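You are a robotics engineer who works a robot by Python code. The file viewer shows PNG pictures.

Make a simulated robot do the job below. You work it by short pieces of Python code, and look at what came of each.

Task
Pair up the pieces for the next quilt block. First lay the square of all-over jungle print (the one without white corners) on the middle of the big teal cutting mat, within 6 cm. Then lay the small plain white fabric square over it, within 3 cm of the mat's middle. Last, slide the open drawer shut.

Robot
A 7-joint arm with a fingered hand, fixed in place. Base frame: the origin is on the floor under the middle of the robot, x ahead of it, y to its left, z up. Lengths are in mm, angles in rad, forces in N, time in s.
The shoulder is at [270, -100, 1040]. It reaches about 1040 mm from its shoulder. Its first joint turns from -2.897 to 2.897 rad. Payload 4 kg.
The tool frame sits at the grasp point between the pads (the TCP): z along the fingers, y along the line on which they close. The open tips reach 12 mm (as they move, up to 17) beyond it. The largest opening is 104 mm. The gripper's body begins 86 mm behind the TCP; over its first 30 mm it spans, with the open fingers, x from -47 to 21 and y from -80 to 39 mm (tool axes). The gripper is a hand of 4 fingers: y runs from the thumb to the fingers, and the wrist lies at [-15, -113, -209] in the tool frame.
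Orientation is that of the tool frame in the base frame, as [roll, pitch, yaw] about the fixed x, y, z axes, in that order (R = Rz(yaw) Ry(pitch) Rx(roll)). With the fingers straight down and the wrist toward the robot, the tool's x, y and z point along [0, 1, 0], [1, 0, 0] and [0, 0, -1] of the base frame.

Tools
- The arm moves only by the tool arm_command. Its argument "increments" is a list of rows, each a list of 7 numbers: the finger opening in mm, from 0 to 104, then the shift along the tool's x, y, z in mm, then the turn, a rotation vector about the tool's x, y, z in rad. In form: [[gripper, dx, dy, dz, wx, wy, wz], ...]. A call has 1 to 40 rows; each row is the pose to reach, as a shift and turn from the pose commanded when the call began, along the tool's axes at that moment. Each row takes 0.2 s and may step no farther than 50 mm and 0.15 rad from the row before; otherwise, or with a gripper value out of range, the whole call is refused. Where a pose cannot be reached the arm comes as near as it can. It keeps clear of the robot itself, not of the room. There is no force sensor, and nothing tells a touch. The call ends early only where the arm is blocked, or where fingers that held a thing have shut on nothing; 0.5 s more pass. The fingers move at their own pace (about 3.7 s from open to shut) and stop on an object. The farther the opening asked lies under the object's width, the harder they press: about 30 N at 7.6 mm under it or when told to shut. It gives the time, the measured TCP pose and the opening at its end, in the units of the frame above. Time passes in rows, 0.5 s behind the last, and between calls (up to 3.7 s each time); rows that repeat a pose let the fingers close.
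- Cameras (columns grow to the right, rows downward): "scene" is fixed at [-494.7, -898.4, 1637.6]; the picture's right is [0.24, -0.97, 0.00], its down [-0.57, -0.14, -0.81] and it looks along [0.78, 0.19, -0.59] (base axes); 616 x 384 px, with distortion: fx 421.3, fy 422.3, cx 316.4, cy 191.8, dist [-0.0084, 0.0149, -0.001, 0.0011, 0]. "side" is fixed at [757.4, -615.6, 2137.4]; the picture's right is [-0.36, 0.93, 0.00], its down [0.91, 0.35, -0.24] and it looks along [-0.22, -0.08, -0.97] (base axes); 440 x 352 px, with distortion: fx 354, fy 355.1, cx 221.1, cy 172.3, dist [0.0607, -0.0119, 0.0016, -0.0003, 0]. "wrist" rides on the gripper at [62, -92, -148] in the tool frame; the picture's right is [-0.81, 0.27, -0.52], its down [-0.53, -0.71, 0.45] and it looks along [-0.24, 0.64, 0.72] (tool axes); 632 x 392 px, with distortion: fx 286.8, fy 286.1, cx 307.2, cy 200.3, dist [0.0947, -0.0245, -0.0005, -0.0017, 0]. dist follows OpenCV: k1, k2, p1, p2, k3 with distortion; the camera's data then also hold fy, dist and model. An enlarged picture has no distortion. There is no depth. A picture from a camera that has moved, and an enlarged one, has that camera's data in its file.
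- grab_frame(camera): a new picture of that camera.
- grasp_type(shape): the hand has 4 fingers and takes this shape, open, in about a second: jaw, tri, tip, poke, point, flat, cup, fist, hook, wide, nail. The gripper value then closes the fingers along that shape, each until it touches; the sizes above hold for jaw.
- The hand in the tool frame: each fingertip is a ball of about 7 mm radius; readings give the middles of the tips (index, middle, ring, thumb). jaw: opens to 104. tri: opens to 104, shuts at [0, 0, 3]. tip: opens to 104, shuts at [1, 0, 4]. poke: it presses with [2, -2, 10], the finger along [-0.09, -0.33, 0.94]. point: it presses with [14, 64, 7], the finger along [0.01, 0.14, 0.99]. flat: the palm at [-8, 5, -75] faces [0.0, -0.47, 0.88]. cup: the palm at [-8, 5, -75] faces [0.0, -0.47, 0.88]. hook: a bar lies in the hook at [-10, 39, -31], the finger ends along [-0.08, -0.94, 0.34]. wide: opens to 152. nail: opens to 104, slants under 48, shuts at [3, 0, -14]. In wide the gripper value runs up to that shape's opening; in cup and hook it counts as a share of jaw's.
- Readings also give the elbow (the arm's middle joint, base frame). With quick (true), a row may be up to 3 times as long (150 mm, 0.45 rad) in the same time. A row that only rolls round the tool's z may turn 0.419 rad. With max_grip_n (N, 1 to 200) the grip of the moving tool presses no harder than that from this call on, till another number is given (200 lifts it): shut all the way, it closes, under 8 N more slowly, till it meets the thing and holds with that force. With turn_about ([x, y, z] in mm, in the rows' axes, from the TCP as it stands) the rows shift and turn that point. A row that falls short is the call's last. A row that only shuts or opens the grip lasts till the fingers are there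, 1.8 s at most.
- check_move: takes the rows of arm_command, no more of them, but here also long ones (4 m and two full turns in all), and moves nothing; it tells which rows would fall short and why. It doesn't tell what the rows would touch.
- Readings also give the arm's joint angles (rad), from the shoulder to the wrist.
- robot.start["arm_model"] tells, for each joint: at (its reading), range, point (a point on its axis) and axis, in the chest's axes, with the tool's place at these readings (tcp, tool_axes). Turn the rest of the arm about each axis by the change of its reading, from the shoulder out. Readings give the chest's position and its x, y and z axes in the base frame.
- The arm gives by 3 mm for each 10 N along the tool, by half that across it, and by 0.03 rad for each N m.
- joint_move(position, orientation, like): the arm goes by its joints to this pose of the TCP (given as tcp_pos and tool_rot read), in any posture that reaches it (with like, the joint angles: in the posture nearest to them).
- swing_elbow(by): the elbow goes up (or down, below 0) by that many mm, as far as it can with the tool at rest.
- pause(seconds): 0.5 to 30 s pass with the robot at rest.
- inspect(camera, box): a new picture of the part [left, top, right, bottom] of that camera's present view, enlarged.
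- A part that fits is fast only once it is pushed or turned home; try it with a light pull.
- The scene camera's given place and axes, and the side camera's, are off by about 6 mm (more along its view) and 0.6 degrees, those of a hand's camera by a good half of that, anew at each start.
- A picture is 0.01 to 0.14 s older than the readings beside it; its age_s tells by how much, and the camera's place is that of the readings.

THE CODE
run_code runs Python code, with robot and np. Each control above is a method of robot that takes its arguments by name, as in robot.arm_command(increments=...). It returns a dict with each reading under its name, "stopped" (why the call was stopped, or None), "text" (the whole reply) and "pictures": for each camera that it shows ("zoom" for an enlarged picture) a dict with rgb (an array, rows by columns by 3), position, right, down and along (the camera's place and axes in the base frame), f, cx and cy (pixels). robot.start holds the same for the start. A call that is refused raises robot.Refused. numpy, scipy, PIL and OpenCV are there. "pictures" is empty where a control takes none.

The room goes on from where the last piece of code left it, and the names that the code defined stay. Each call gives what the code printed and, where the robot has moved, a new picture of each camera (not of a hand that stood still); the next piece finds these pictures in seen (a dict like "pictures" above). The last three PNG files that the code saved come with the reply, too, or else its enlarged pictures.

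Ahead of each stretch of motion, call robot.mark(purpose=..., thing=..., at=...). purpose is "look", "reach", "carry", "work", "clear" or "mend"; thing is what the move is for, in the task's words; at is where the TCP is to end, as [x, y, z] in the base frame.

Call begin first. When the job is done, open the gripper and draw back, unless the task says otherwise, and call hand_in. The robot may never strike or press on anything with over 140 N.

Request:
begin()

```text
The code runs in /workdir/runs/start0.
time_s: 0.0
tcp_pos: [406.9, -345.7, 1103.9]
tool_rot: [3.141, -0.001, 1.57]
finger_gap: 103.6
shape: jaw
fingertips: [[5.9, 57.8, 2.3], [-11.2, 59.0, 3.5], [-27.5, 59.3, -0.1], [-0.5, -59.1, 1.8]]
joint angles: [-0.035, -0.796, -0.901, 2.37, -0.175, 0.857, -0.754]
elbow: [-15.8, -141.8, 1354.7]
chest position: [270.1, -1.8, 1039.2]
chest axes: [[1.0, -0.0002, -0.001], [0.0002, 1.0, 0.0013], [0.001, -0.0013, 1.0]]
at 0 s; pictures: scene, wrist, side
```

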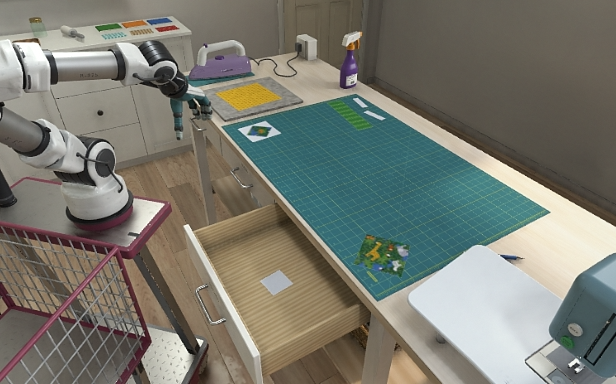

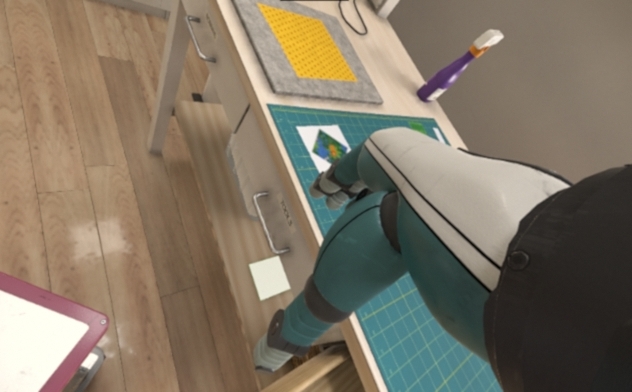

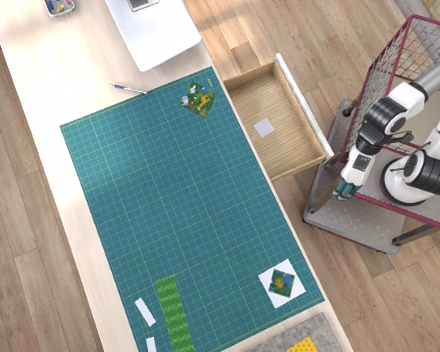

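```python
import pickle, json
from PIL import Image
s=robot.start
print(s.keys())
print(s['text'])
print(s['arm_model'])
for k,v in s['pictures'].items():
    print(k,{a:(b if a!='rgb' else b.shape) for a,b in v.items()})
def sv(p,name):
    Image.fromarray(np.asarray(p['rgb']).astype(np.uint8)).save(name)
z1=robot.inspect(camera='scene',box=[170,180,450,384])
print(z1['text'])
print({a:(b if a!='rgb' else b.shape) for a,b in z1['pictures']['zoom'].items()})
sv(z1['pictures']['zoom'],'a.png')
z2=robot.inspect(camera='side',box=[160,40,360,200])
sv(z2['pictures']['zoom'],'b.png')
z3=robot.inspect(camera='wrist',box=[160,120,420,392])
sv(z3['pictures']['zoom'],'c.png')
```

```text
dict_keys(['stopped', 'text', 'time_s', 'tcp_pos', 'tool_rot', 'finger_gap', 'shape', 'fingertips', 'joint angles', 'elbow', 'chest position', 'chest axes', 'pictures', 'arm_model'])
time_s: 0.0
tcp_pos: [406.9, -345.7, 1103.9]
tool_rot: [3.141, -0.001, 1.57]
finger_gap: 103.6
shape: jaw
fingertips: [[5.9, 57.8, 2.3], [-11.2, 59.0, 3.5], [-27.5, 59.3, -0.1], [-0.5, -59.1, 1.8]]
joint angles: [-0.035, -0.796, -0.901, 2.37, -0.175, 0.857, -0.754]
elbow: [-15.8, -141.8, 1354.7]
chest position: [270.1, -1.8, 1039.2]
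chest axes: [[1.0, -0.0002, -0.001], [0.0002, 1.0, 0.0013], [0.001, -0.0013, 1.0]]
{'at': [-0.03438, -0.79674, -0.90007, 2.36981, -0.17436, 0.85678, -0.75398], 'range': [[-2.86234, 2.86234], [-1.46608, 2.05949], [-2.56563, 2.56563], [0.03491, 2.56563], [-2.86234, 2.86234], [-2.00713, 2.00713], [-3.00197, 3.00197]], 'point': [[-0.9, -98.9, -142.9], [-1.0, -98.7, 1.1], [-92.0, -101.7, 89.9], [-285.9, -139.5, 315.1], [-192.3, -224.5, 324.6], [21.0, -357.0, 276.1], [63.2, -357.1, 220.2]], 'axis': [[0.001, -0.0013, -1.0], [-0.0344, 0.9994, -0.0013], [-0.7153, -0.0237, 0.6984], [0.5254, 0.6407, 0.5598], [0.834, -0.5182, -0.1896], [0.5467, 0.7293, 0.4115], [0.6028, -0.0017, -0.7979]], 'slides': [False, False, False, False, False, False, False], 'tcp': [134.7, -342.4, 67.0], 'tool_axes': [[0.0007, 1.0, -0.0016], [1.0, -0.0007, 0.0012], [0.0012, -0.0016, -1.0]]}
scene {'position': array([-494.7, -898.4, 1637.6]), 'right': array([ 0.2381, -0.9712,  0.    ]), 'down': array([-0.5727, -0.1404, -0.8076]), 'along': array([ 0.7844,  0.1923, -0.5897]), 'f': 421.3, 'cx': 316.4, 'cy': 191.8, 'fy': 422.3, 'dist': array([-0.0084,  0.0149, -0.001 ,  0.0011,  0.    ]), 'model': 'radial', 'age_s': 0.069, 'rgb': (384, 616, 3)}
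wrist {'position': array([ 314.1, -282.5, 1252.6]), 'right': array([ 0.2756, -0.8113,  0.5157]), 'down': array([-0.7145, -0.5317, -0.4547]), 'along': array([ 0.6431, -0.243 , -0.7262]), 'f': 286.8, 'cx': 307.2, 'cy': 200.3, 'fy': 286.1, 'dist': array([ 0.0947, -0.0245, -0.0005, -0.0017,  0.    ]), 'model': 'radial', 'age_s': 0.041, 'rgb': (392, 632, 3)}
side {'position': array([ 757.4, -615.6, 2137.4]), 'right': array([-0.3571,  0.9341,  0.    ]), 'down': array([ 0.9077,  0.3471, -0.2358]), 'along': array([-0.2203, -0.0842, -0.9718]), 'f': 354.0, 'cx': 221.1, 'cy': 172.3, 'fy': 355.1, 'dist': array([ 0.0607, -0.0119,  0.0016, -0.0003,  0.    ]), 'model': 'radial', 'age_s': 0.109, 'rgb': (352, 440, 3)}
1.89 times; it has an f, cx and cy of its own
{'position': array([-494.7, -898.4, 1637.6]), 'right': array([ 0.2381, -0.9712,  0.    ]), 'down': array([-0.5727, -0.1404, -0.8076]), 'along': array([ 0.7844,  0.1923, -0.5897]), 'f': 794.3, 'cx': 320.5, 'cy': 22.0, 'age_s': 0.069, 'rgb': (385, 616, 3)}
at 0 s; pictures: a.png, b.png, c.png
```

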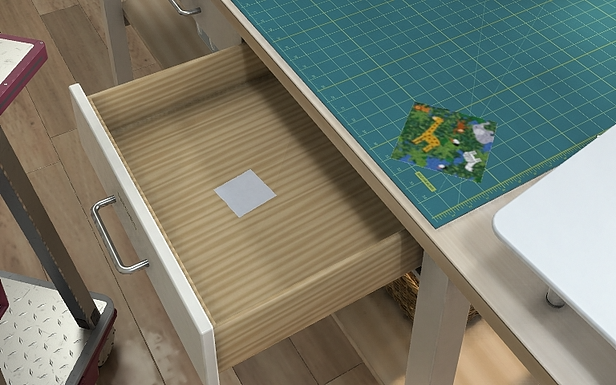

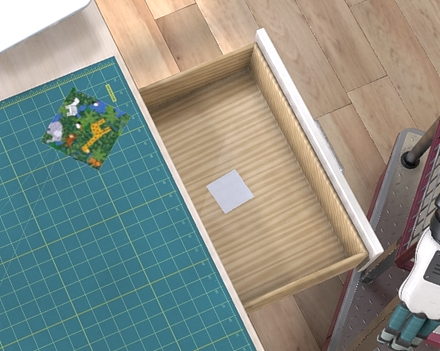

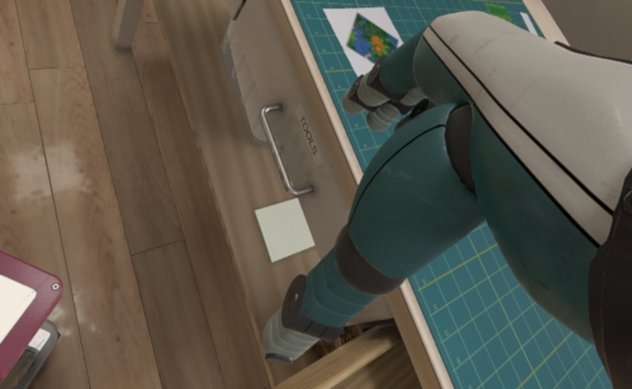

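```python
import cv2
from scipy.spatial.transform import Rotation as Rot
def zoom(cam,box,name=None,scale=1):
    z=robot.inspect(camera=cam,box=[int(b) for b in box])['pictures']['zoom']
    if name:
        im=Image.fromarray(np.asarray(z['rgb']).astype(np.uint8))
        if scale!=1: im=im.resize((im.width*scale,im.height*scale),Image.BICUBIC)
        im.save(name)
    return z
def ray(p,u,v):
    f=p['f'];fy=p.get('fy',f)
    if p.get('dist') is not None:
        K=np.array([[f,0,p['cx']],[0,fy,p['cy']],[0,0,1.]])
        x,y=cv2.undistortPoints(np.array([[[u,v]]],float),K,np.array(p['dist'],float))[0,0]
    else:
        x,y=(u-p['cx'])/f,(v-p['cy'])/fy
    d=np.array(p['along'])+x*np.array(p['right'])+y*np.array(p['down'])
    return np.array(p['position'],float),d/np.linalg.norm(d)
def onz(p,u,v,z):
    o,d=ray(p,u,v);return o+d*(z-o[2])/d[2]
def tri(*obs):
    A=np.zeros((3,3));b=np.zeros(3);rs=[]
    for p,u,v in obs:
        o,d=ray(p,u,v);M=np.eye(3)-np.outer(d,d);A+=M;b+=M@o;rs.append((o,M))
    X=np.linalg.solve(A,b)
    return X.round(1),[round(float(np.linalg.norm(M@(X-o))),1) for o,M in rs]
def proj(p,X):
    X=np.atleast_2d(np.array(X,float))-np.array(p['position'])
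    c=np.stack([X@np.array(p['right']),X@np.array(p['down']),X@np.array(p['along'])],1)
    f=p['f'];fy=p.get('fy',f)
    K=np.array([[f,0,p['cx']],[0,fy,p['cy']],[0,0,1.]])
    d=np.array(p['dist'],float) if p.get('dist') is not None else np.zeros(5)
    return cv2.projectPoints(c,np.zeros(3),np.zeros(3),K,d)[0][:,0]
np.set_printoptions(suppress=True,precision=3,linewidth=150)
zj_sc=zoom('scene',[335,222,437,286],'a.png',2)
zj_sd=zoom('side',[160,66,234,125],'b.png',2)
zn=zoom('wrist',[218,243,323,308],'c.png')
```

```text
at 0 s; pictures: a.png, b.png, c.png
```

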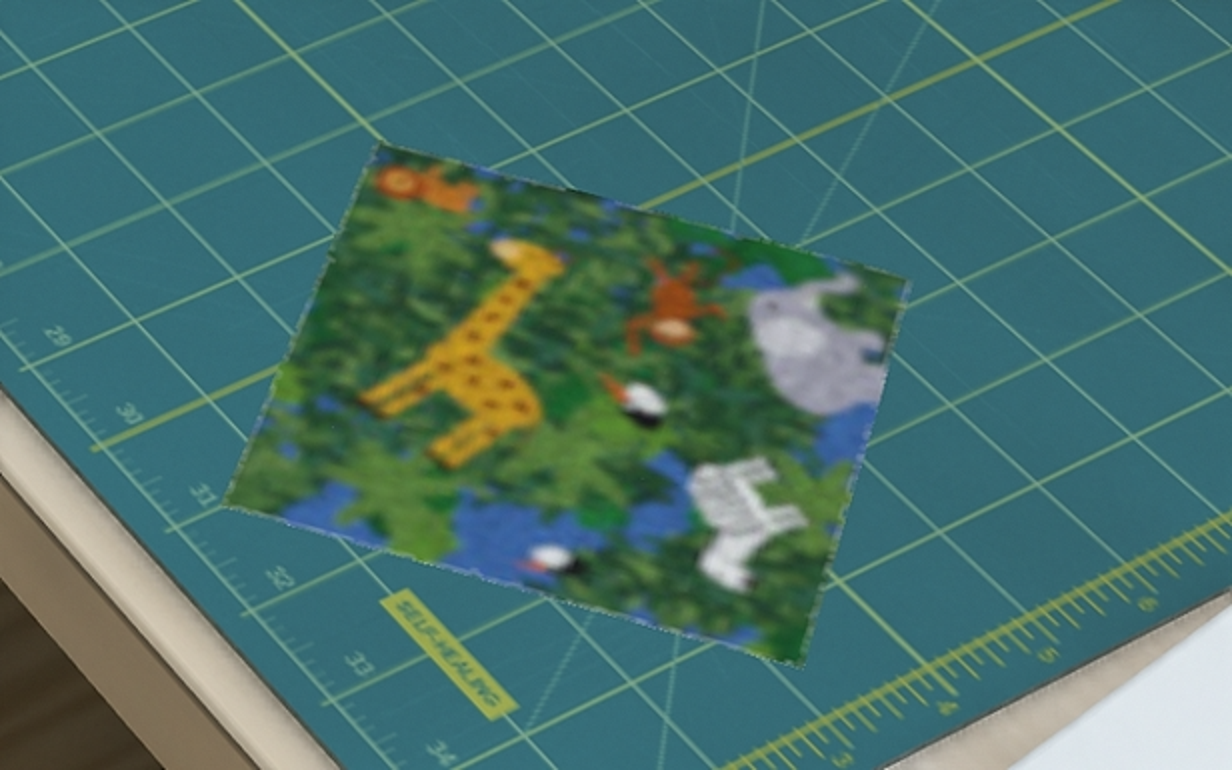

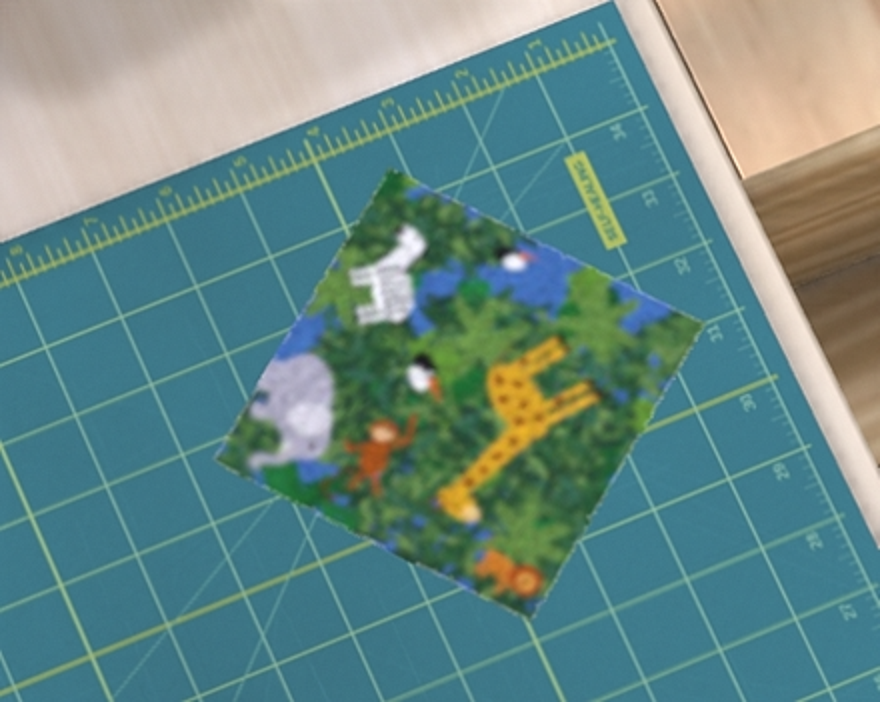

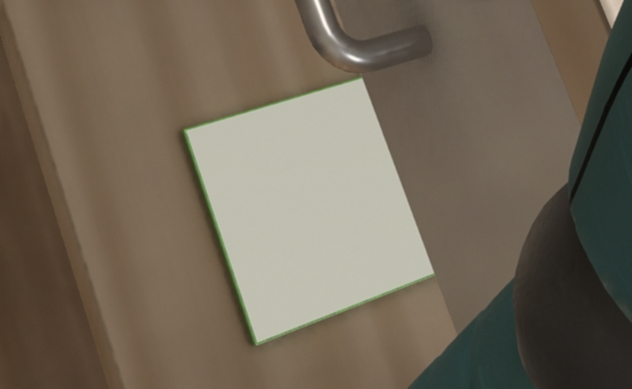

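```python
def h(u,v,s=2): return ((u+.5)/s-.5,(v+.5)/s-.5)
sc=[(379,142),(910,280),(803,667),(223,506)]
sd=[(531,620),(216,458),(392,169),(704,322)]
J=[]
for a,b in zip(sc,sd):
    r=tri((zj_sc,*h(*a)),(zj_sd,*h(*b)));print(r);J.append(r[0])
J=np.array(J);print(J.mean(0),[np.linalg.norm(J[i]-J[i-1]) for i in range(4)])
zw_sc=zoom('scene',[226,250,328,314],'a.png',2)
zw_sd=zoom('side',[228,98,302,157],'b.png',2)
z=zoom('scene',[200,80,400,204],'c.png',2)
```

```text
(array([ 313.2, -839.9,  923.8]), [9.4, 9.4])
(array([ 298.7, -951. ,  923.1]), [9.3, 9.3])
(array([ 187.6, -937.7,  922.7]), [8.7, 8.7])
(array([ 201.1, -826. ,  924. ]), [9.4, 9.4])
[ 250.15 -888.65  923.4 ] [np.float64(112.95866500627562), np.float64(112.04441083784592), np.float64(111.8939676658219), np.float64(112.52035371433921)]
at 0 s; pictures: a.png, b.png, c.png
```

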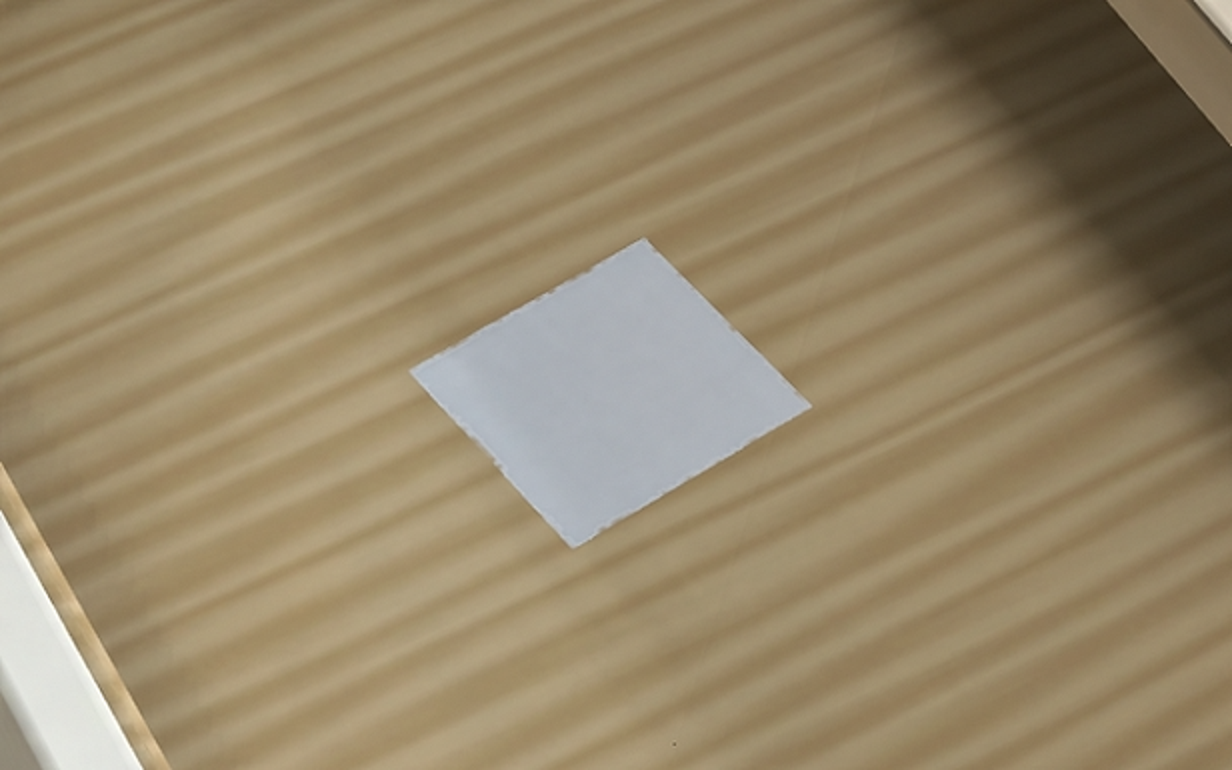

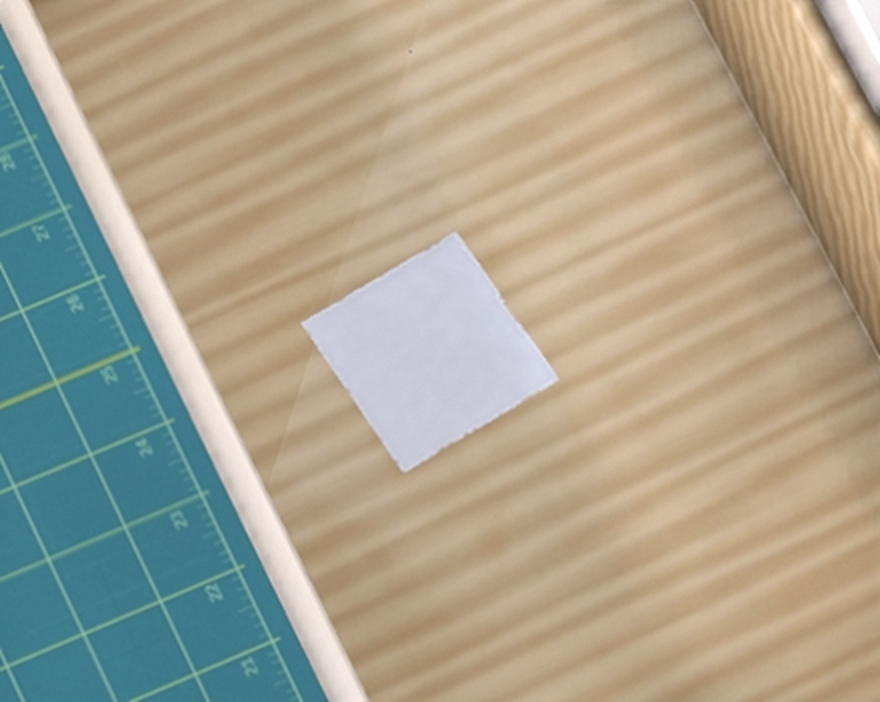

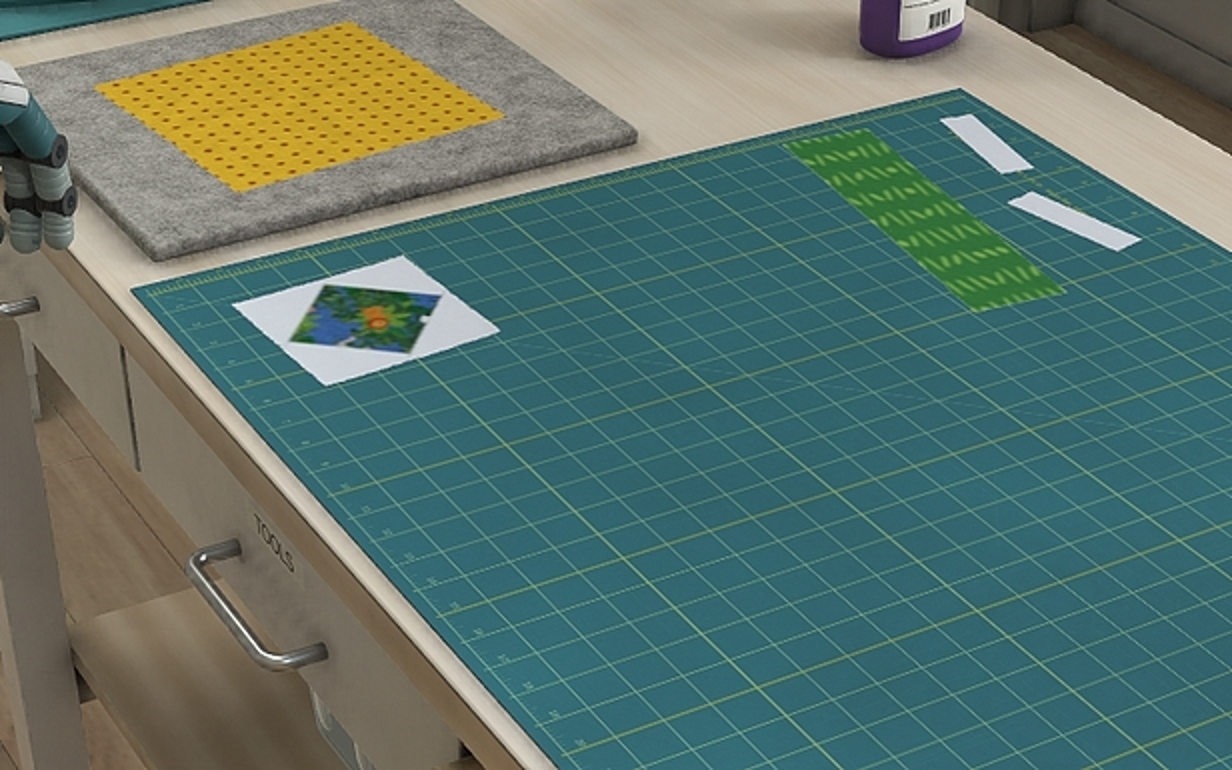

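```python
zc_sc=zoom('scene',[204,96,306,160],'a.png',2)
zc_sd=zoom('side',[253,252,335,317],'b.png',2)
zc_wr=zoom('wrist',[245,90,405,190],'c.png',2)
```

```text
at 0 s; pictures: a.png, b.png, c.png
```

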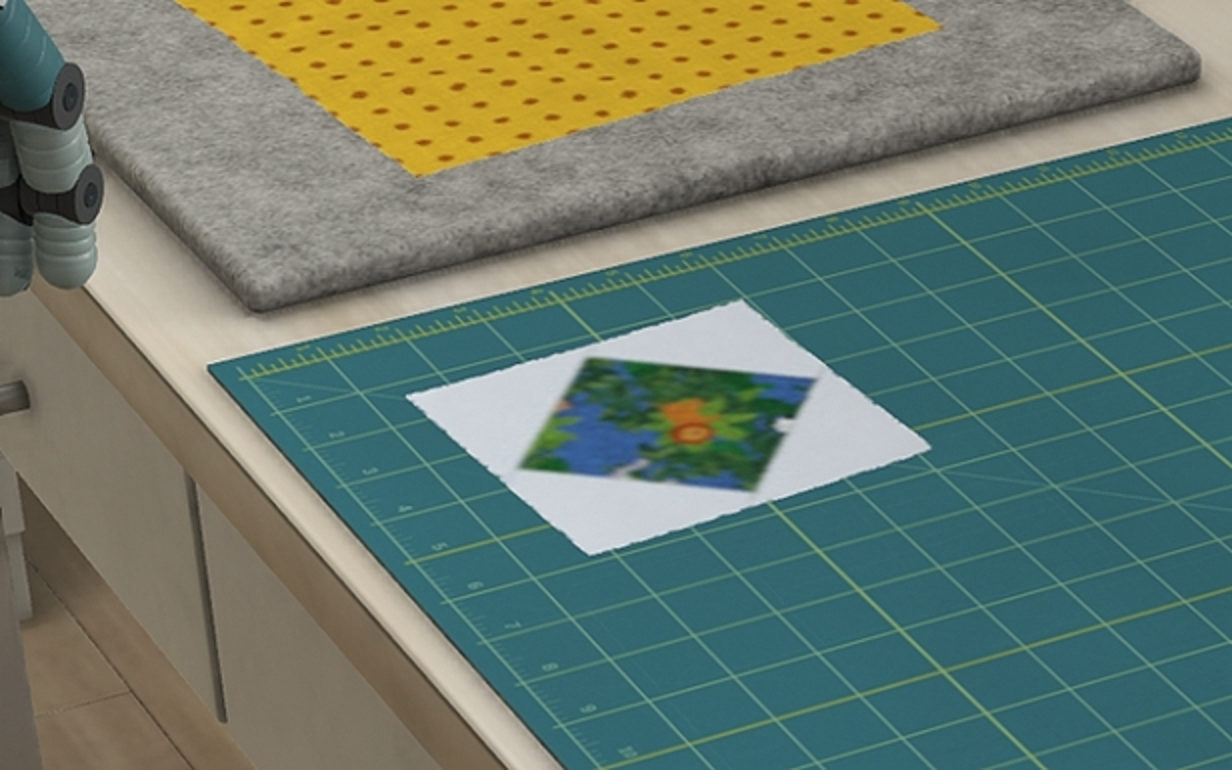

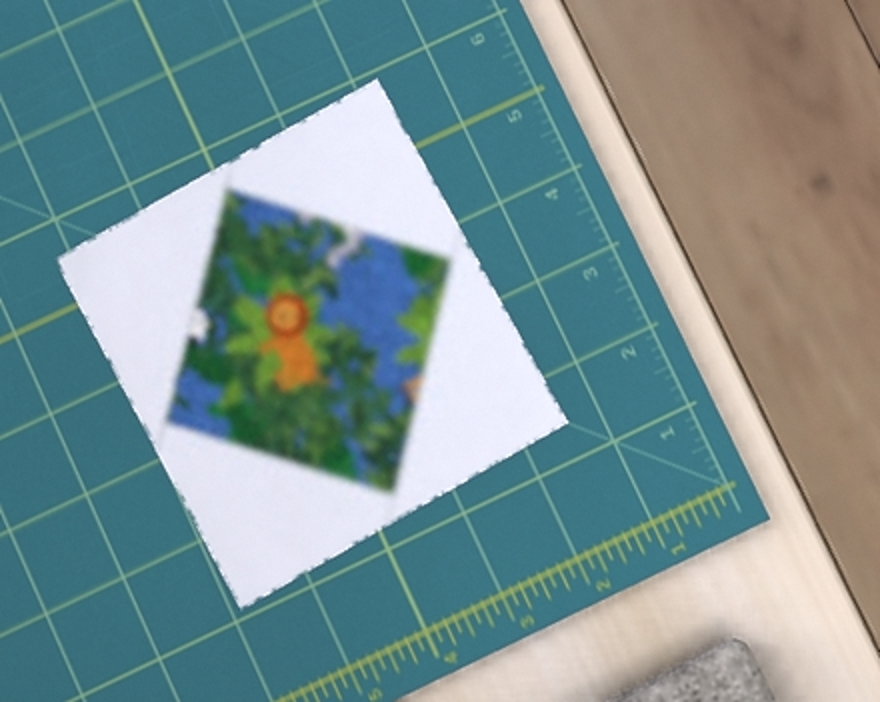

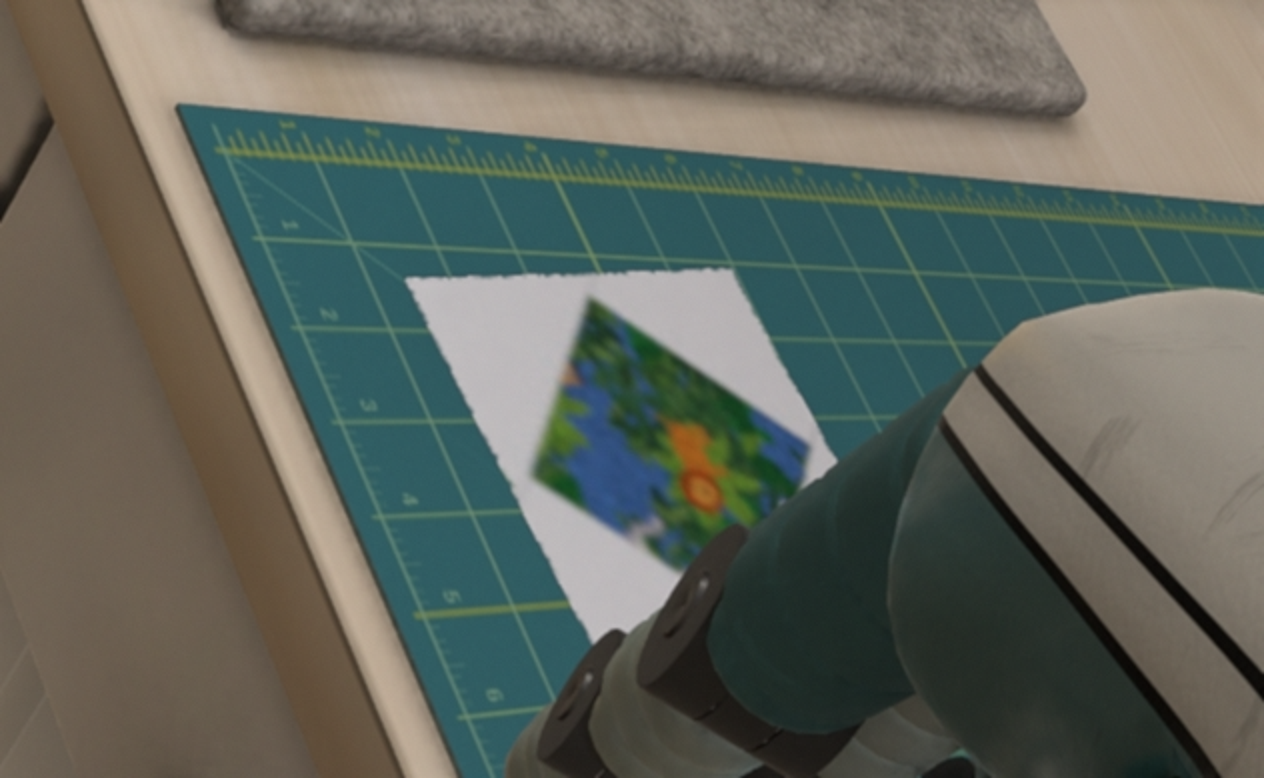

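```python
zh_sc=zoom('scene',[140,82,242,146],'a.png',2)
zh_sd=zoom('side',[316,152,390,211],'b.png',2)
zm_sc=zoom('scene',[485,180,587,244],'c.png',2)
```

```text
at 0 s; pictures: a.png, b.png, c.png
```

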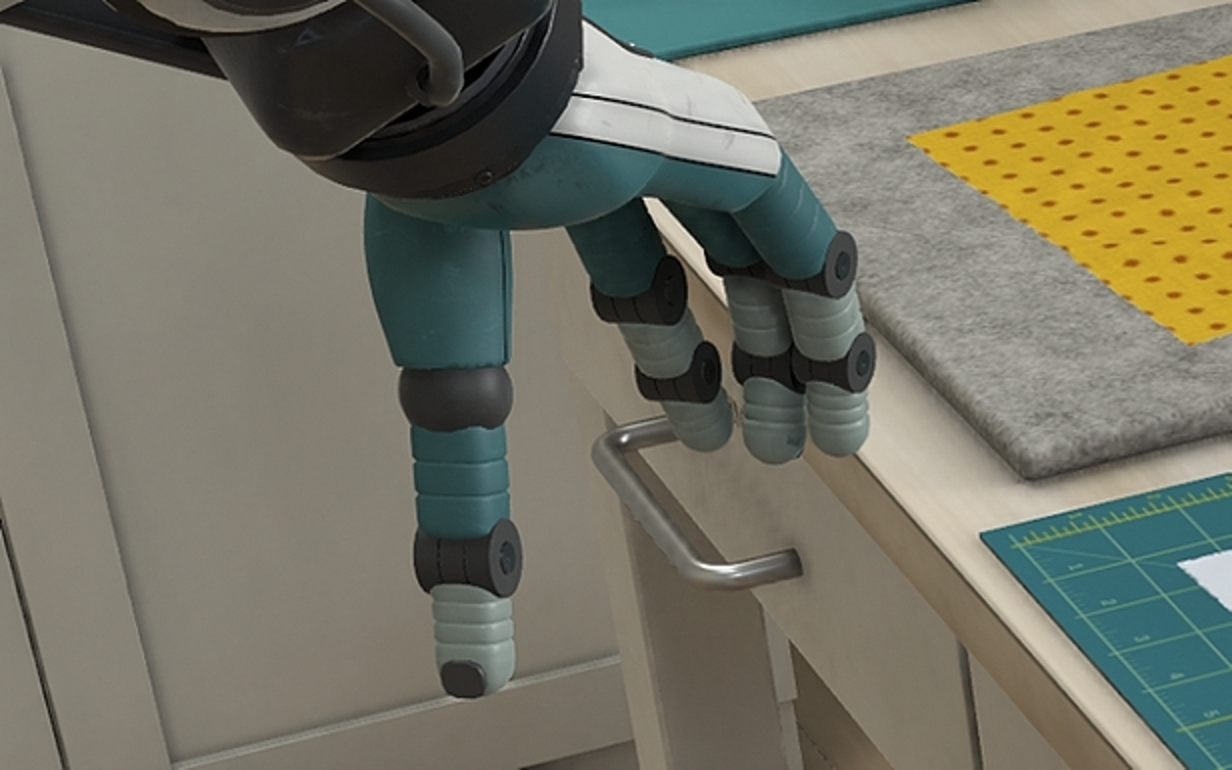

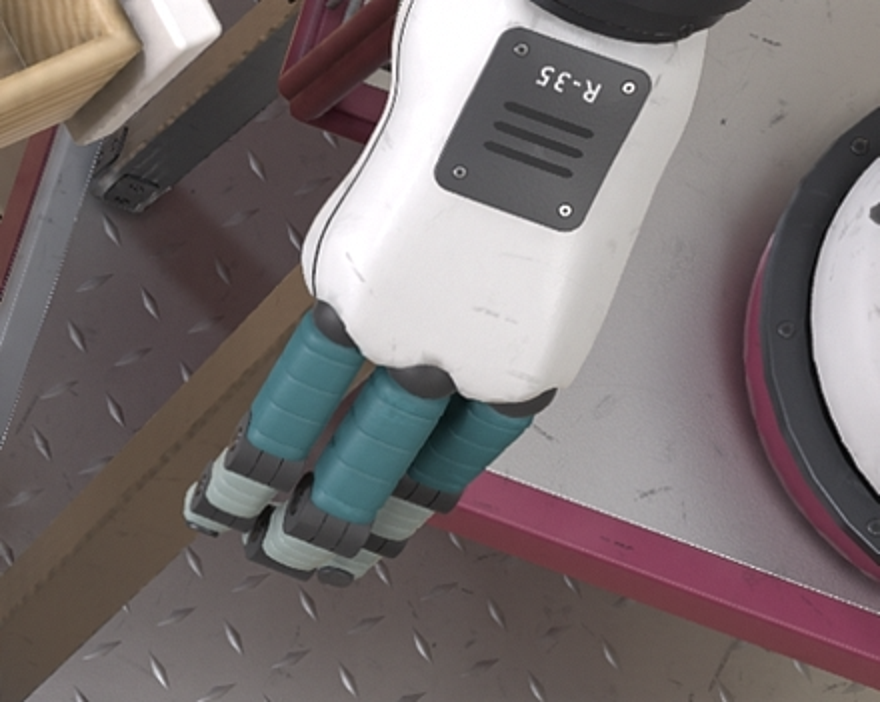

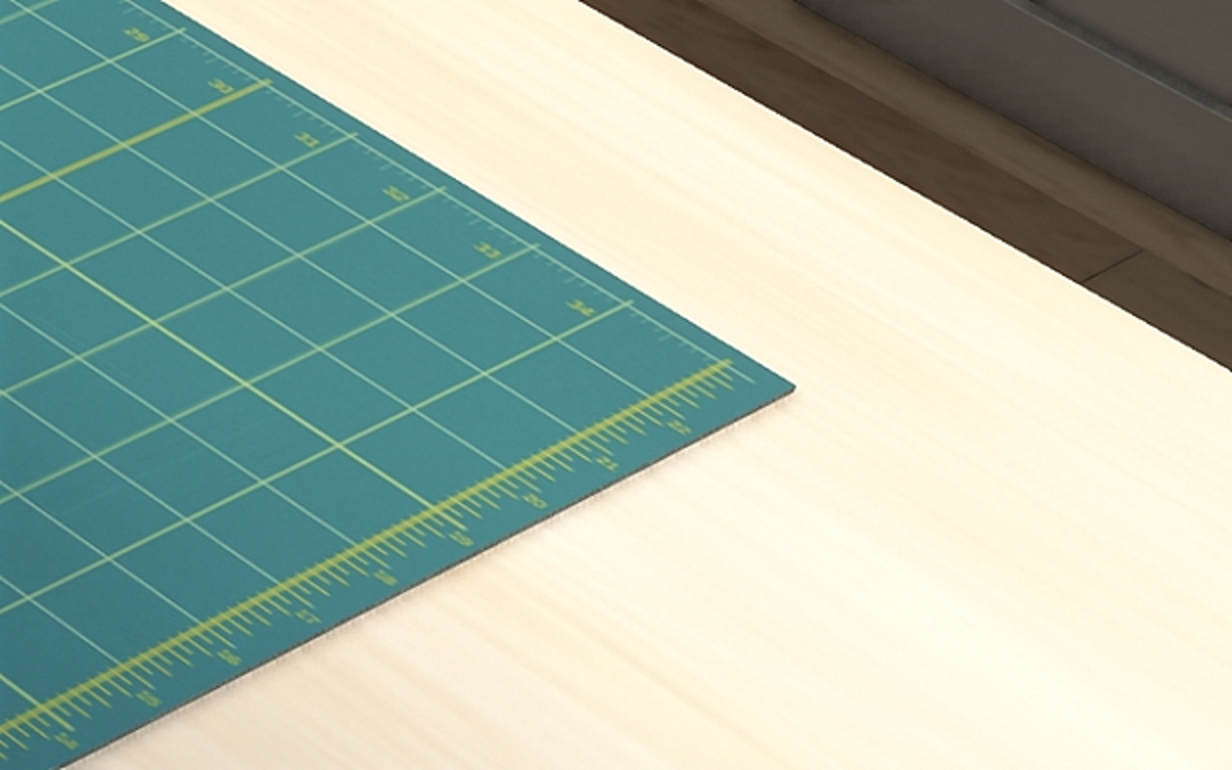

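```python
zm_sd=zoom('side',[40,100,114,159],'a.png',2)
zn_sc=zoom('scene',[330,265,432,329],'b.png',2)
zf_sc=zoom('scene',[310,75,412,139],'c.png',2)
```

```text
at 0 s; pictures: a.png, b.png, c.png
```

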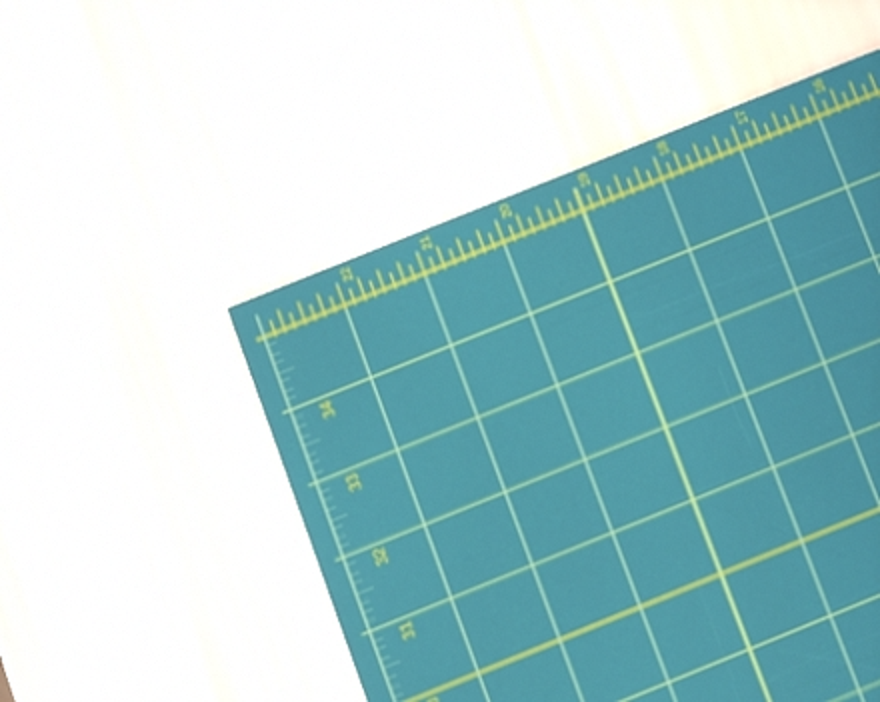

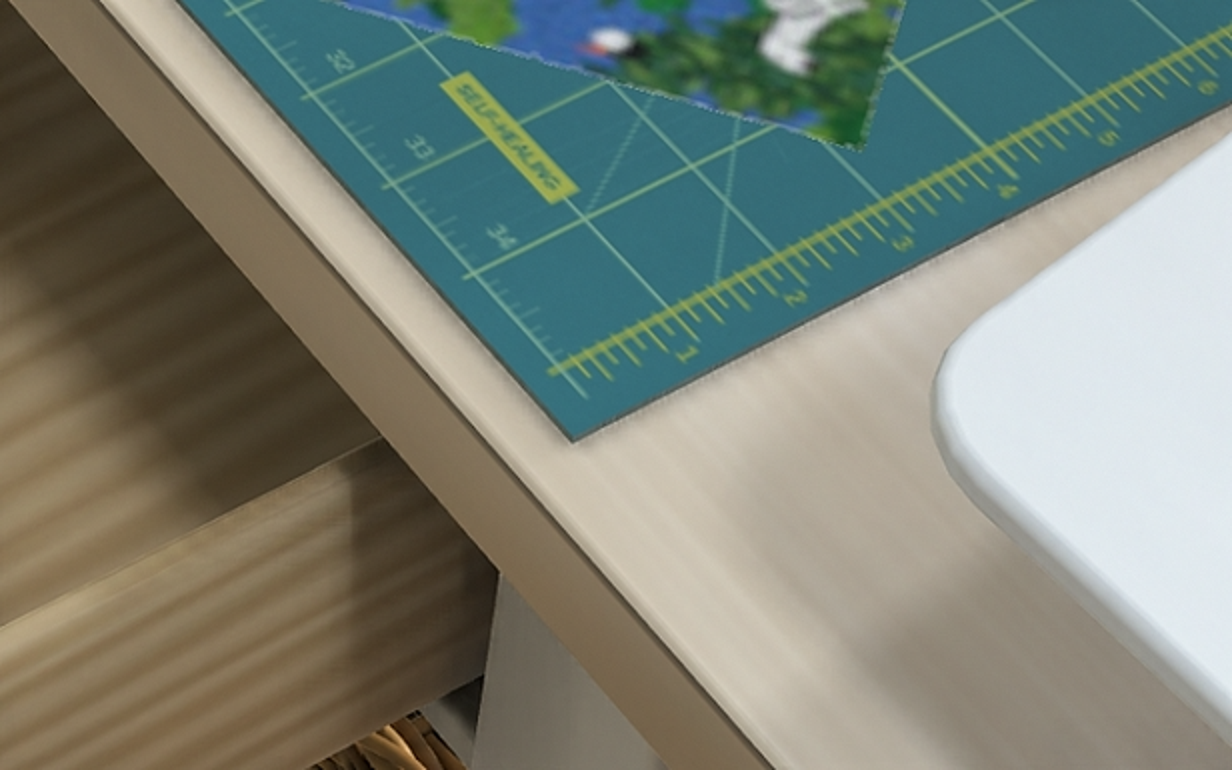

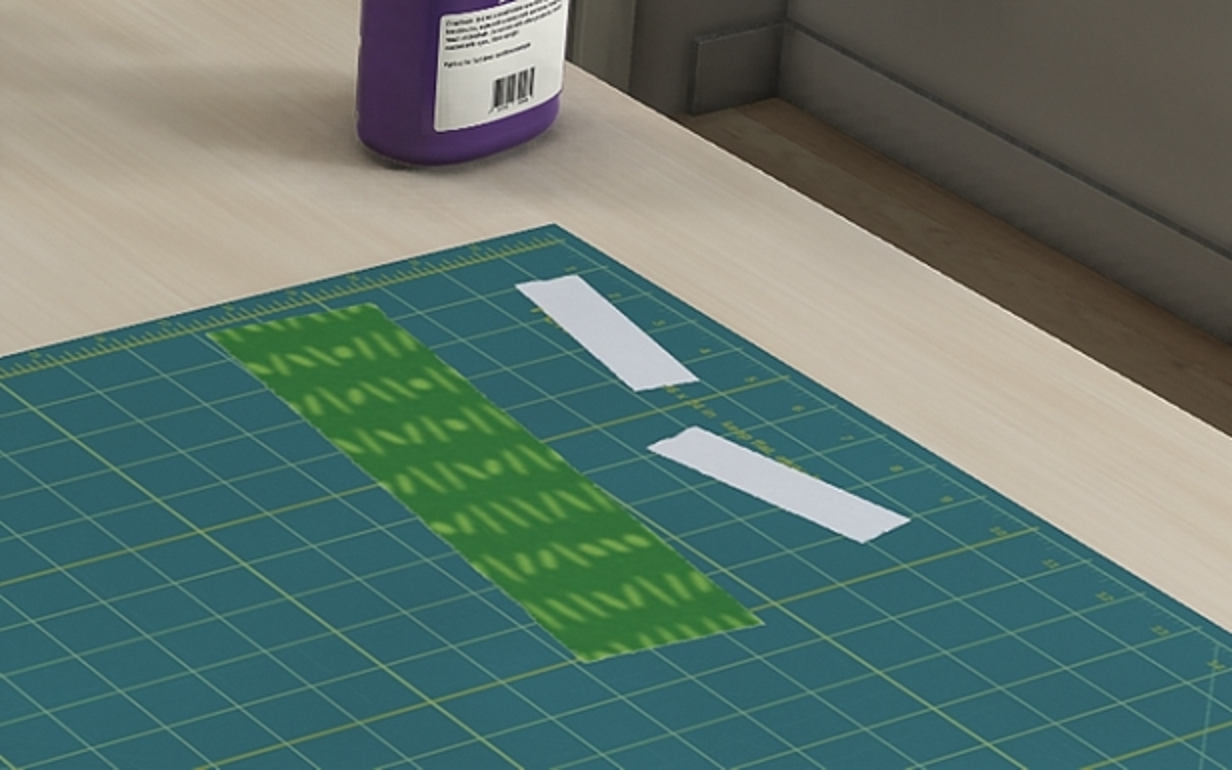

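```python
from scipy.optimize import least_squares
def Rm(rpy): return Rot.from_euler('xyz',rpy).as_matrix()
grid=[] # cam,pic,(a,b),(u,v)
def G(cam,p,L,s=2):
    for ab,uv in L: grid.append((cam,p,ab,h(*uv,s)))
G('scene',zc_sc,[((10,4),(944,670))])
G('side',zc_sd,[((1,1),(612,441)),((1,4),(389,543)),((6,6),(56,219))])
G('wrist',zc_wr,[((1,1),(351,241)),((5,1),(513,607)),((3,1),(429,422)),((0,9),(880,199)),((0,4),(556,176))])
G('scene',zm_sc,[((34,19),(339,446)),((32,19),(155,323))])
G('side',zm_sd,[((30,19),(722,573)),((34,19),(611,281))])
G('scene',zn_sc,[((34,1),(585,217)),((34,4),(895,61))])
G('scene',zf_sc,[((10,19),(753,609))])
free={}
def F(n,cam,p,uv,s=2): free.setdefault(n,[]).append((cam,p,h(*uv,s)))
for i,(a,b) in enumerate(zip(sc,sd)):
    F('J%d'%i,'scene',zj_sc,a);F('J%d'%i,'side',zj_sd,b)
for i,(a,b) in enumerate(zip([(644,237),(812,406),(573,548),(409,371)],[(403,472),(301,323),(456,232),(558,379)])):
    F('W%d'%i,'scene',zw_sc,a);F('W%d'%i,'side',zw_sd,b)
for i,(a,b) in enumerate(zip([(405,396),(741,298),(932,448),(590,555)],[(569,423),(241,609),(57,259),(378,78)])):
    F('C%d'%i,'scene',zc_sc,a);F('C%d'%i,'side',zc_sd,b)
F('C0','wrist',zc_wr,(405,278));F('C1','wrist',zc_wr,(733,268))
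F('M0','scene',zc_sc,(208,366));F('M0','side',zc_sd,(770,519));F('M0','wrist',zc_wr,(179,104))
F('M1','scene',zn_sc,(574,438));F('M1','side',zj_sd,(614,0))
F('M2','scene',zm_sc,(796,387));F('M2','side',zm_sd,(229,309))
known=[] # cam,p,X,uv,sigma px
P0=np.array(s['tcp_pos']);R0=Rm(s['tool_rot'])
tips=[P0+R0@np.array(t) for t in s['fingertips']]
for t,uv in zip(tips,[(700,420),(773,432),(838,426),(475,660)]): known.append(('scene',zh_sc,t,h(*uv),6))
print(proj(zh_sc,tips)*2,proj(zh_sd,tips)*2)
CI={'scene':0,'side':1,'wrist':2}
def corr(p,c):
    M=np.stack([p['right'],p['down'],p['along']],1)
    U,_,Vt=np.linalg.svd(M);M=U@Vt
    q=dict(p);q['position']=np.array(p['position'])+M@c[:3]
    M=M@Rot.from_rotvec(c[3:]).as_matrix()
    q['right'],q['down'],q['along']=M.T
    return q
def gpt(m,a,b):
    ea=np.array([np.cos(m[3]),np.sin(m[3]),0]);eb=np.array([-ea[1],ea[0],0])
    return m[:3]+np.multiply.outer((np.asarray(a)-17.5)*m[4],ea)+np.multiply.outer((np.asarray(b)-11.5)*m[5],eb)
def solve(verbose=True):
    global CC,MM,FP,COV
    names=list(free)
    def res(x):
        c=x[:18].reshape(3,6);m=x[18:24];fp=x[24:].reshape(-1,3);r=[];cache={}
        def cp(cam,p):
            if id(p) not in cache: cache[id(p)]=corr(p,c[CI[cam]])
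            return cache[id(p)]
        for i in range(3):
            k=1 if i<2 else .55
            r+=list(c[i]/(k*np.array([3.5,3.5,6,.006,.006,.006])))
        r+=[(m[4]-25.4)/.15,(m[5]-25.4)/.15]
        for cam,p,ab,uv in grid: r+=list((proj(cp(cam,p),gpt(m,*ab))[0]-uv)/1.0)
        for n,X in zip(names,fp):
            for cam,p,uv in free[n]: r+=list((proj(cp(cam,p),X)[0]-uv)/1.0)
        for cam,p,X,uv,sg in known: r+=list((proj(cp(cam,p),X)[0]-uv)/sg)
        return np.array(r)
    x0=np.r_[np.zeros(18),650,-750,920,-2.35,25.4,25.4,np.concatenate([tri(*[(p,*uv) for _,p,uv in free[n]])[0] for n in names])]
    o=least_squares(res,x0,x_scale='jac')
    CC=o.x[:18].reshape(3,6);MM=o.x[18:24];FP=dict(zip(names,o.x[24:].reshape(-1,3)))
    COV=np.linalg.inv(o.jac.T@o.jac)
    if verbose:
        print(CC);print('mat',MM,np.sqrt(np.diag(COV))[18:24]);print('cost',o.cost,len(o.fun),np.abs(o.fun).max())
        for n in names: print(n,FP[n].round(1))
    return o
o=solve();print(o.fun.round(1))
```

```text
[[774.15  478.493]
 [845.218 488.996]
 [908.69  482.092]
 [555.898 722.311]] [[340.292 542.669]
 [270.673 523.505]
 [211.435 498.775]
 [446.766 106.557]]
[[ 1.653  7.578  1.035 -0.001  0.013 -0.011]
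 [-0.084 -0.337  4.054 -0.002  0.001 -0.001]
 [ 1.235 -1.617 -0.353 -0.    -0.003  0.   ]]
mat [ 642.268 -790.391  915.499   -2.358   25.429   25.349] [2.5   1.766 1.962 0.002 0.073 0.075]
cost 64.87408884974484 126 7.656794886818545
J0 [ 313.2 -848.3  915.2]
J1 [ 298.4 -959.8  915.5]
J2 [ 187.  -946.3  914.9]
J3 [ 200.8 -833.9  915.1]
W0 [ 259.6 -629.   781.8]
W1 [ 221.5 -679.4  781.3]
W2 [ 171.3 -641.1  781.1]
W3 [ 209.2 -590.9  781.3]
C0 [ 752.  -320.8  916.3]
C1 [ 837.8 -396.4  916.9]
C2 [ 762.4 -481.5  916.7]
C3 [ 676.4 -407.3  916.8]
M0 [ 756.7 -255.8  915.1]
M1 [ 106.2 -901.7  914.4]
M2 [  529.1 -1326.8   914.6]
[ 0.5  2.2  0.2 -0.2  2.2 -1.8 -0.  -0.1  0.7 -0.3  0.2 -0.1  0.6 -0.8 -0.1 -0.1 -1.1  0.   0.2 -0.3 -2.2  0.6  1.6 -0.4  0.7  2.5  0.6 -0.3 -0.
  0.4  0.8  0.9  0.7 -0.9 -0.9  1.4 -1.3 -0.2 -1.6 -0.7 -2.3 -0.2  1.5 -0.3  1.2 -0.4  0.7 -0.2  2.7  0.7  7.7 -1.7 -0.1  0.  -0.2 -0.  -0.3  0.
 -0.5 -0.1 -0.7  0.1 -1.2 -0.3  0.3 -0.   0.5  0.1 -0.1 -0.  -0.2 -0.  -0.3 -0.  -0.5 -0.1 -0.4 -0.  -0.6 -0.  -0.1 -0.  -0.1 -0.  -0.6  0.5 -0.5
 -0.1  0.3 -0.5 -0.4  0.7 -0.2 -0.   0.4 -0.4 -0.2 -0.  -0.2 -0.  -0.7 -0.1 -0.7 -0.  -0.5  0.3 -1.  -0.3 -0.1 -0.7 -0.2  0.  -0.4 -0.1 -0.2  0.1
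 -0.2 -0.1  0.2  0.2  0.1  0.1  0.   0.1  0.4  0.1]
at 0 s; pictures: none, as the robot has not moved
```

```python
from scipy.ndimage import map_coordinates, gaussian_filter1d
def C(cam,p): return corr(p,CC[CI[cam]])
def autogrid(cam,p,step=1,win=8.,maxn=14,minq=6):
    q=C(cam,p);img=np.asarray(p['rgb']).astype(float);g=img[...,0]+img[...,1];H,W=g.shape;out=[]
    t=np.arange(-win,win+.01,.25)
    for a in range(1,35,step):
        for b in range(1,23,step):
            X=gpt(MM,a,b)
            if (X-q['position'])@q['along']<50: continue
            u,v=proj(q,X)[0]
            if not(12<u<W-12 and 12<v<H-12): continue
            A,B=np.meshgrid(a+t/25.4,b+t/25.4,indexing='ij')
            uv=proj(q,gpt(MM,A.ravel(),B.ravel()))
            if uv.min()<0 or uv[:,0].max()>W-1 or uv[:,1].max()>H-1: continue
            pat=map_coordinates(g,[uv[:,1],uv[:,0]],order=1).reshape(A.shape)
            pa,pb=pat.mean(1),pat.mean(0)
            mod=np.maximum(pa[:,None]-np.median(pa),pb[None]-np.median(pb));e=(pat-mod).std()
            ok=True;d=[];qq=[]
            for pr in (pa,pb):
                pr=gaussian_filter1d(pr-np.median(pr),1);i=pr.argmax();qq.append(pr[i]/e)
                if i<8 or i>len(t)-9: ok=False;break
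                w=np.clip(pr-pr[i]*.4,0,None)
                if (w[np.abs(t-t[i])>2.5]>0).any(): ok=False;break
                d.append((w*t).sum()/w.sum())
            if ok and min(qq)>minq: out.append(((a,b),proj(q,gpt(MM,a+d[0]/25.4,b+d[1]/25.4))[0],d))
    if not out: print(cam,'none');return []
    D=np.array([o[2] for o in out]);md=np.median(D,0)
    out=[o for o in out if np.abs(o[2]-md).max()<2.5]
    print(cam,len(out),md,D.std(0))
    idx=np.random.RandomState(0).permutation(len(out))[:maxn]
    return [(cam,p,out[i][0],out[i][1]) for i in idx]
ng=[]
for cam,p in [('scene',zc_sc),('scene',zm_sc),('scene',zf_sc),('scene',zj_sc),('side',zc_sd),('side',zm_sd),('side',zj_sd),('wrist',zc_wr)]:
    ng+=autogrid(cam,p,maxn=6)
zz=zoom('side',[110,260,220,348]);ng+=autogrid('side',zz,maxn=6)
zz2=zoom('wrist',[340,270,536,392]);ng+=autogrid('wrist',zz2,maxn=8)
grid=ng
o=solve()
zd_sc=zoom('scene',[150,265,270,340],'a.png',2)
zd_sd=zoom('side',[245,45,400,169],'b.png',2)
zd2_sc=zoom('scene',[130,195,432,384],'c.png',2)
```

```text
scene 66 [-0.103  1.08 ] [0.297 0.468]
scene 25 [0.369 0.593] [0.134 0.249]
scene 86 [-0.644  2.452] [0.264 0.419]
scene 33 [ 0.248 -0.274] [0.104 0.142]
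side 16 [0.131 0.719] [0.146 0.268]
side 29 [0.199 1.284] [0.124 0.144]
side 29 [-0.177  0.382] [0.111 0.13 ]
wrist 15 [ 0.194 -0.211] [0.18  0.143]
side 72 [0.527 1.827] [0.18  0.295]
wrist 33 [-2.725 -1.98 ] [0.626 0.496]
[[ 1.477  5.424  0.397 -0.003  0.014 -0.01 ]
 [ 0.407  1.957  5.693  0.001  0.001 -0.   ]
 [ 1.188 -1.241 -2.745 -0.003 -0.002 -0.002]]
mat [ 642.043 -791.796  914.906   -2.36    25.406   25.41 ] [2.233 1.66  1.766 0.002 0.071 0.072]
cost 13.57464943364227 218 2.27309262770583
J0 [ 312.7 -848.6  915.1]
J1 [ 297.7 -960.1  915.4]
J2 [ 186.4 -946.5  915. ]
J3 [ 200.3 -834.1  915.2]
W0 [ 258.9 -629.3  781.7]
W1 [ 220.8 -679.7  781.2]
W2 [ 170.6 -641.3  781.1]
W3 [ 208.5 -591.2  781.2]
C0 [ 751.3 -321.8  915.8]
C1 [ 836.8 -397.5  916.6]
C2 [ 761.7 -482.2  915.8]
C3 [ 675.8 -407.9  916.1]
M0 [ 756.  -256.7  914.4]
M1 [ 105.7 -901.9  914.6]
M2 [  528.1 -1327.3   914.2]
at 0 s; pictures: a.png, b.png, c.png
```

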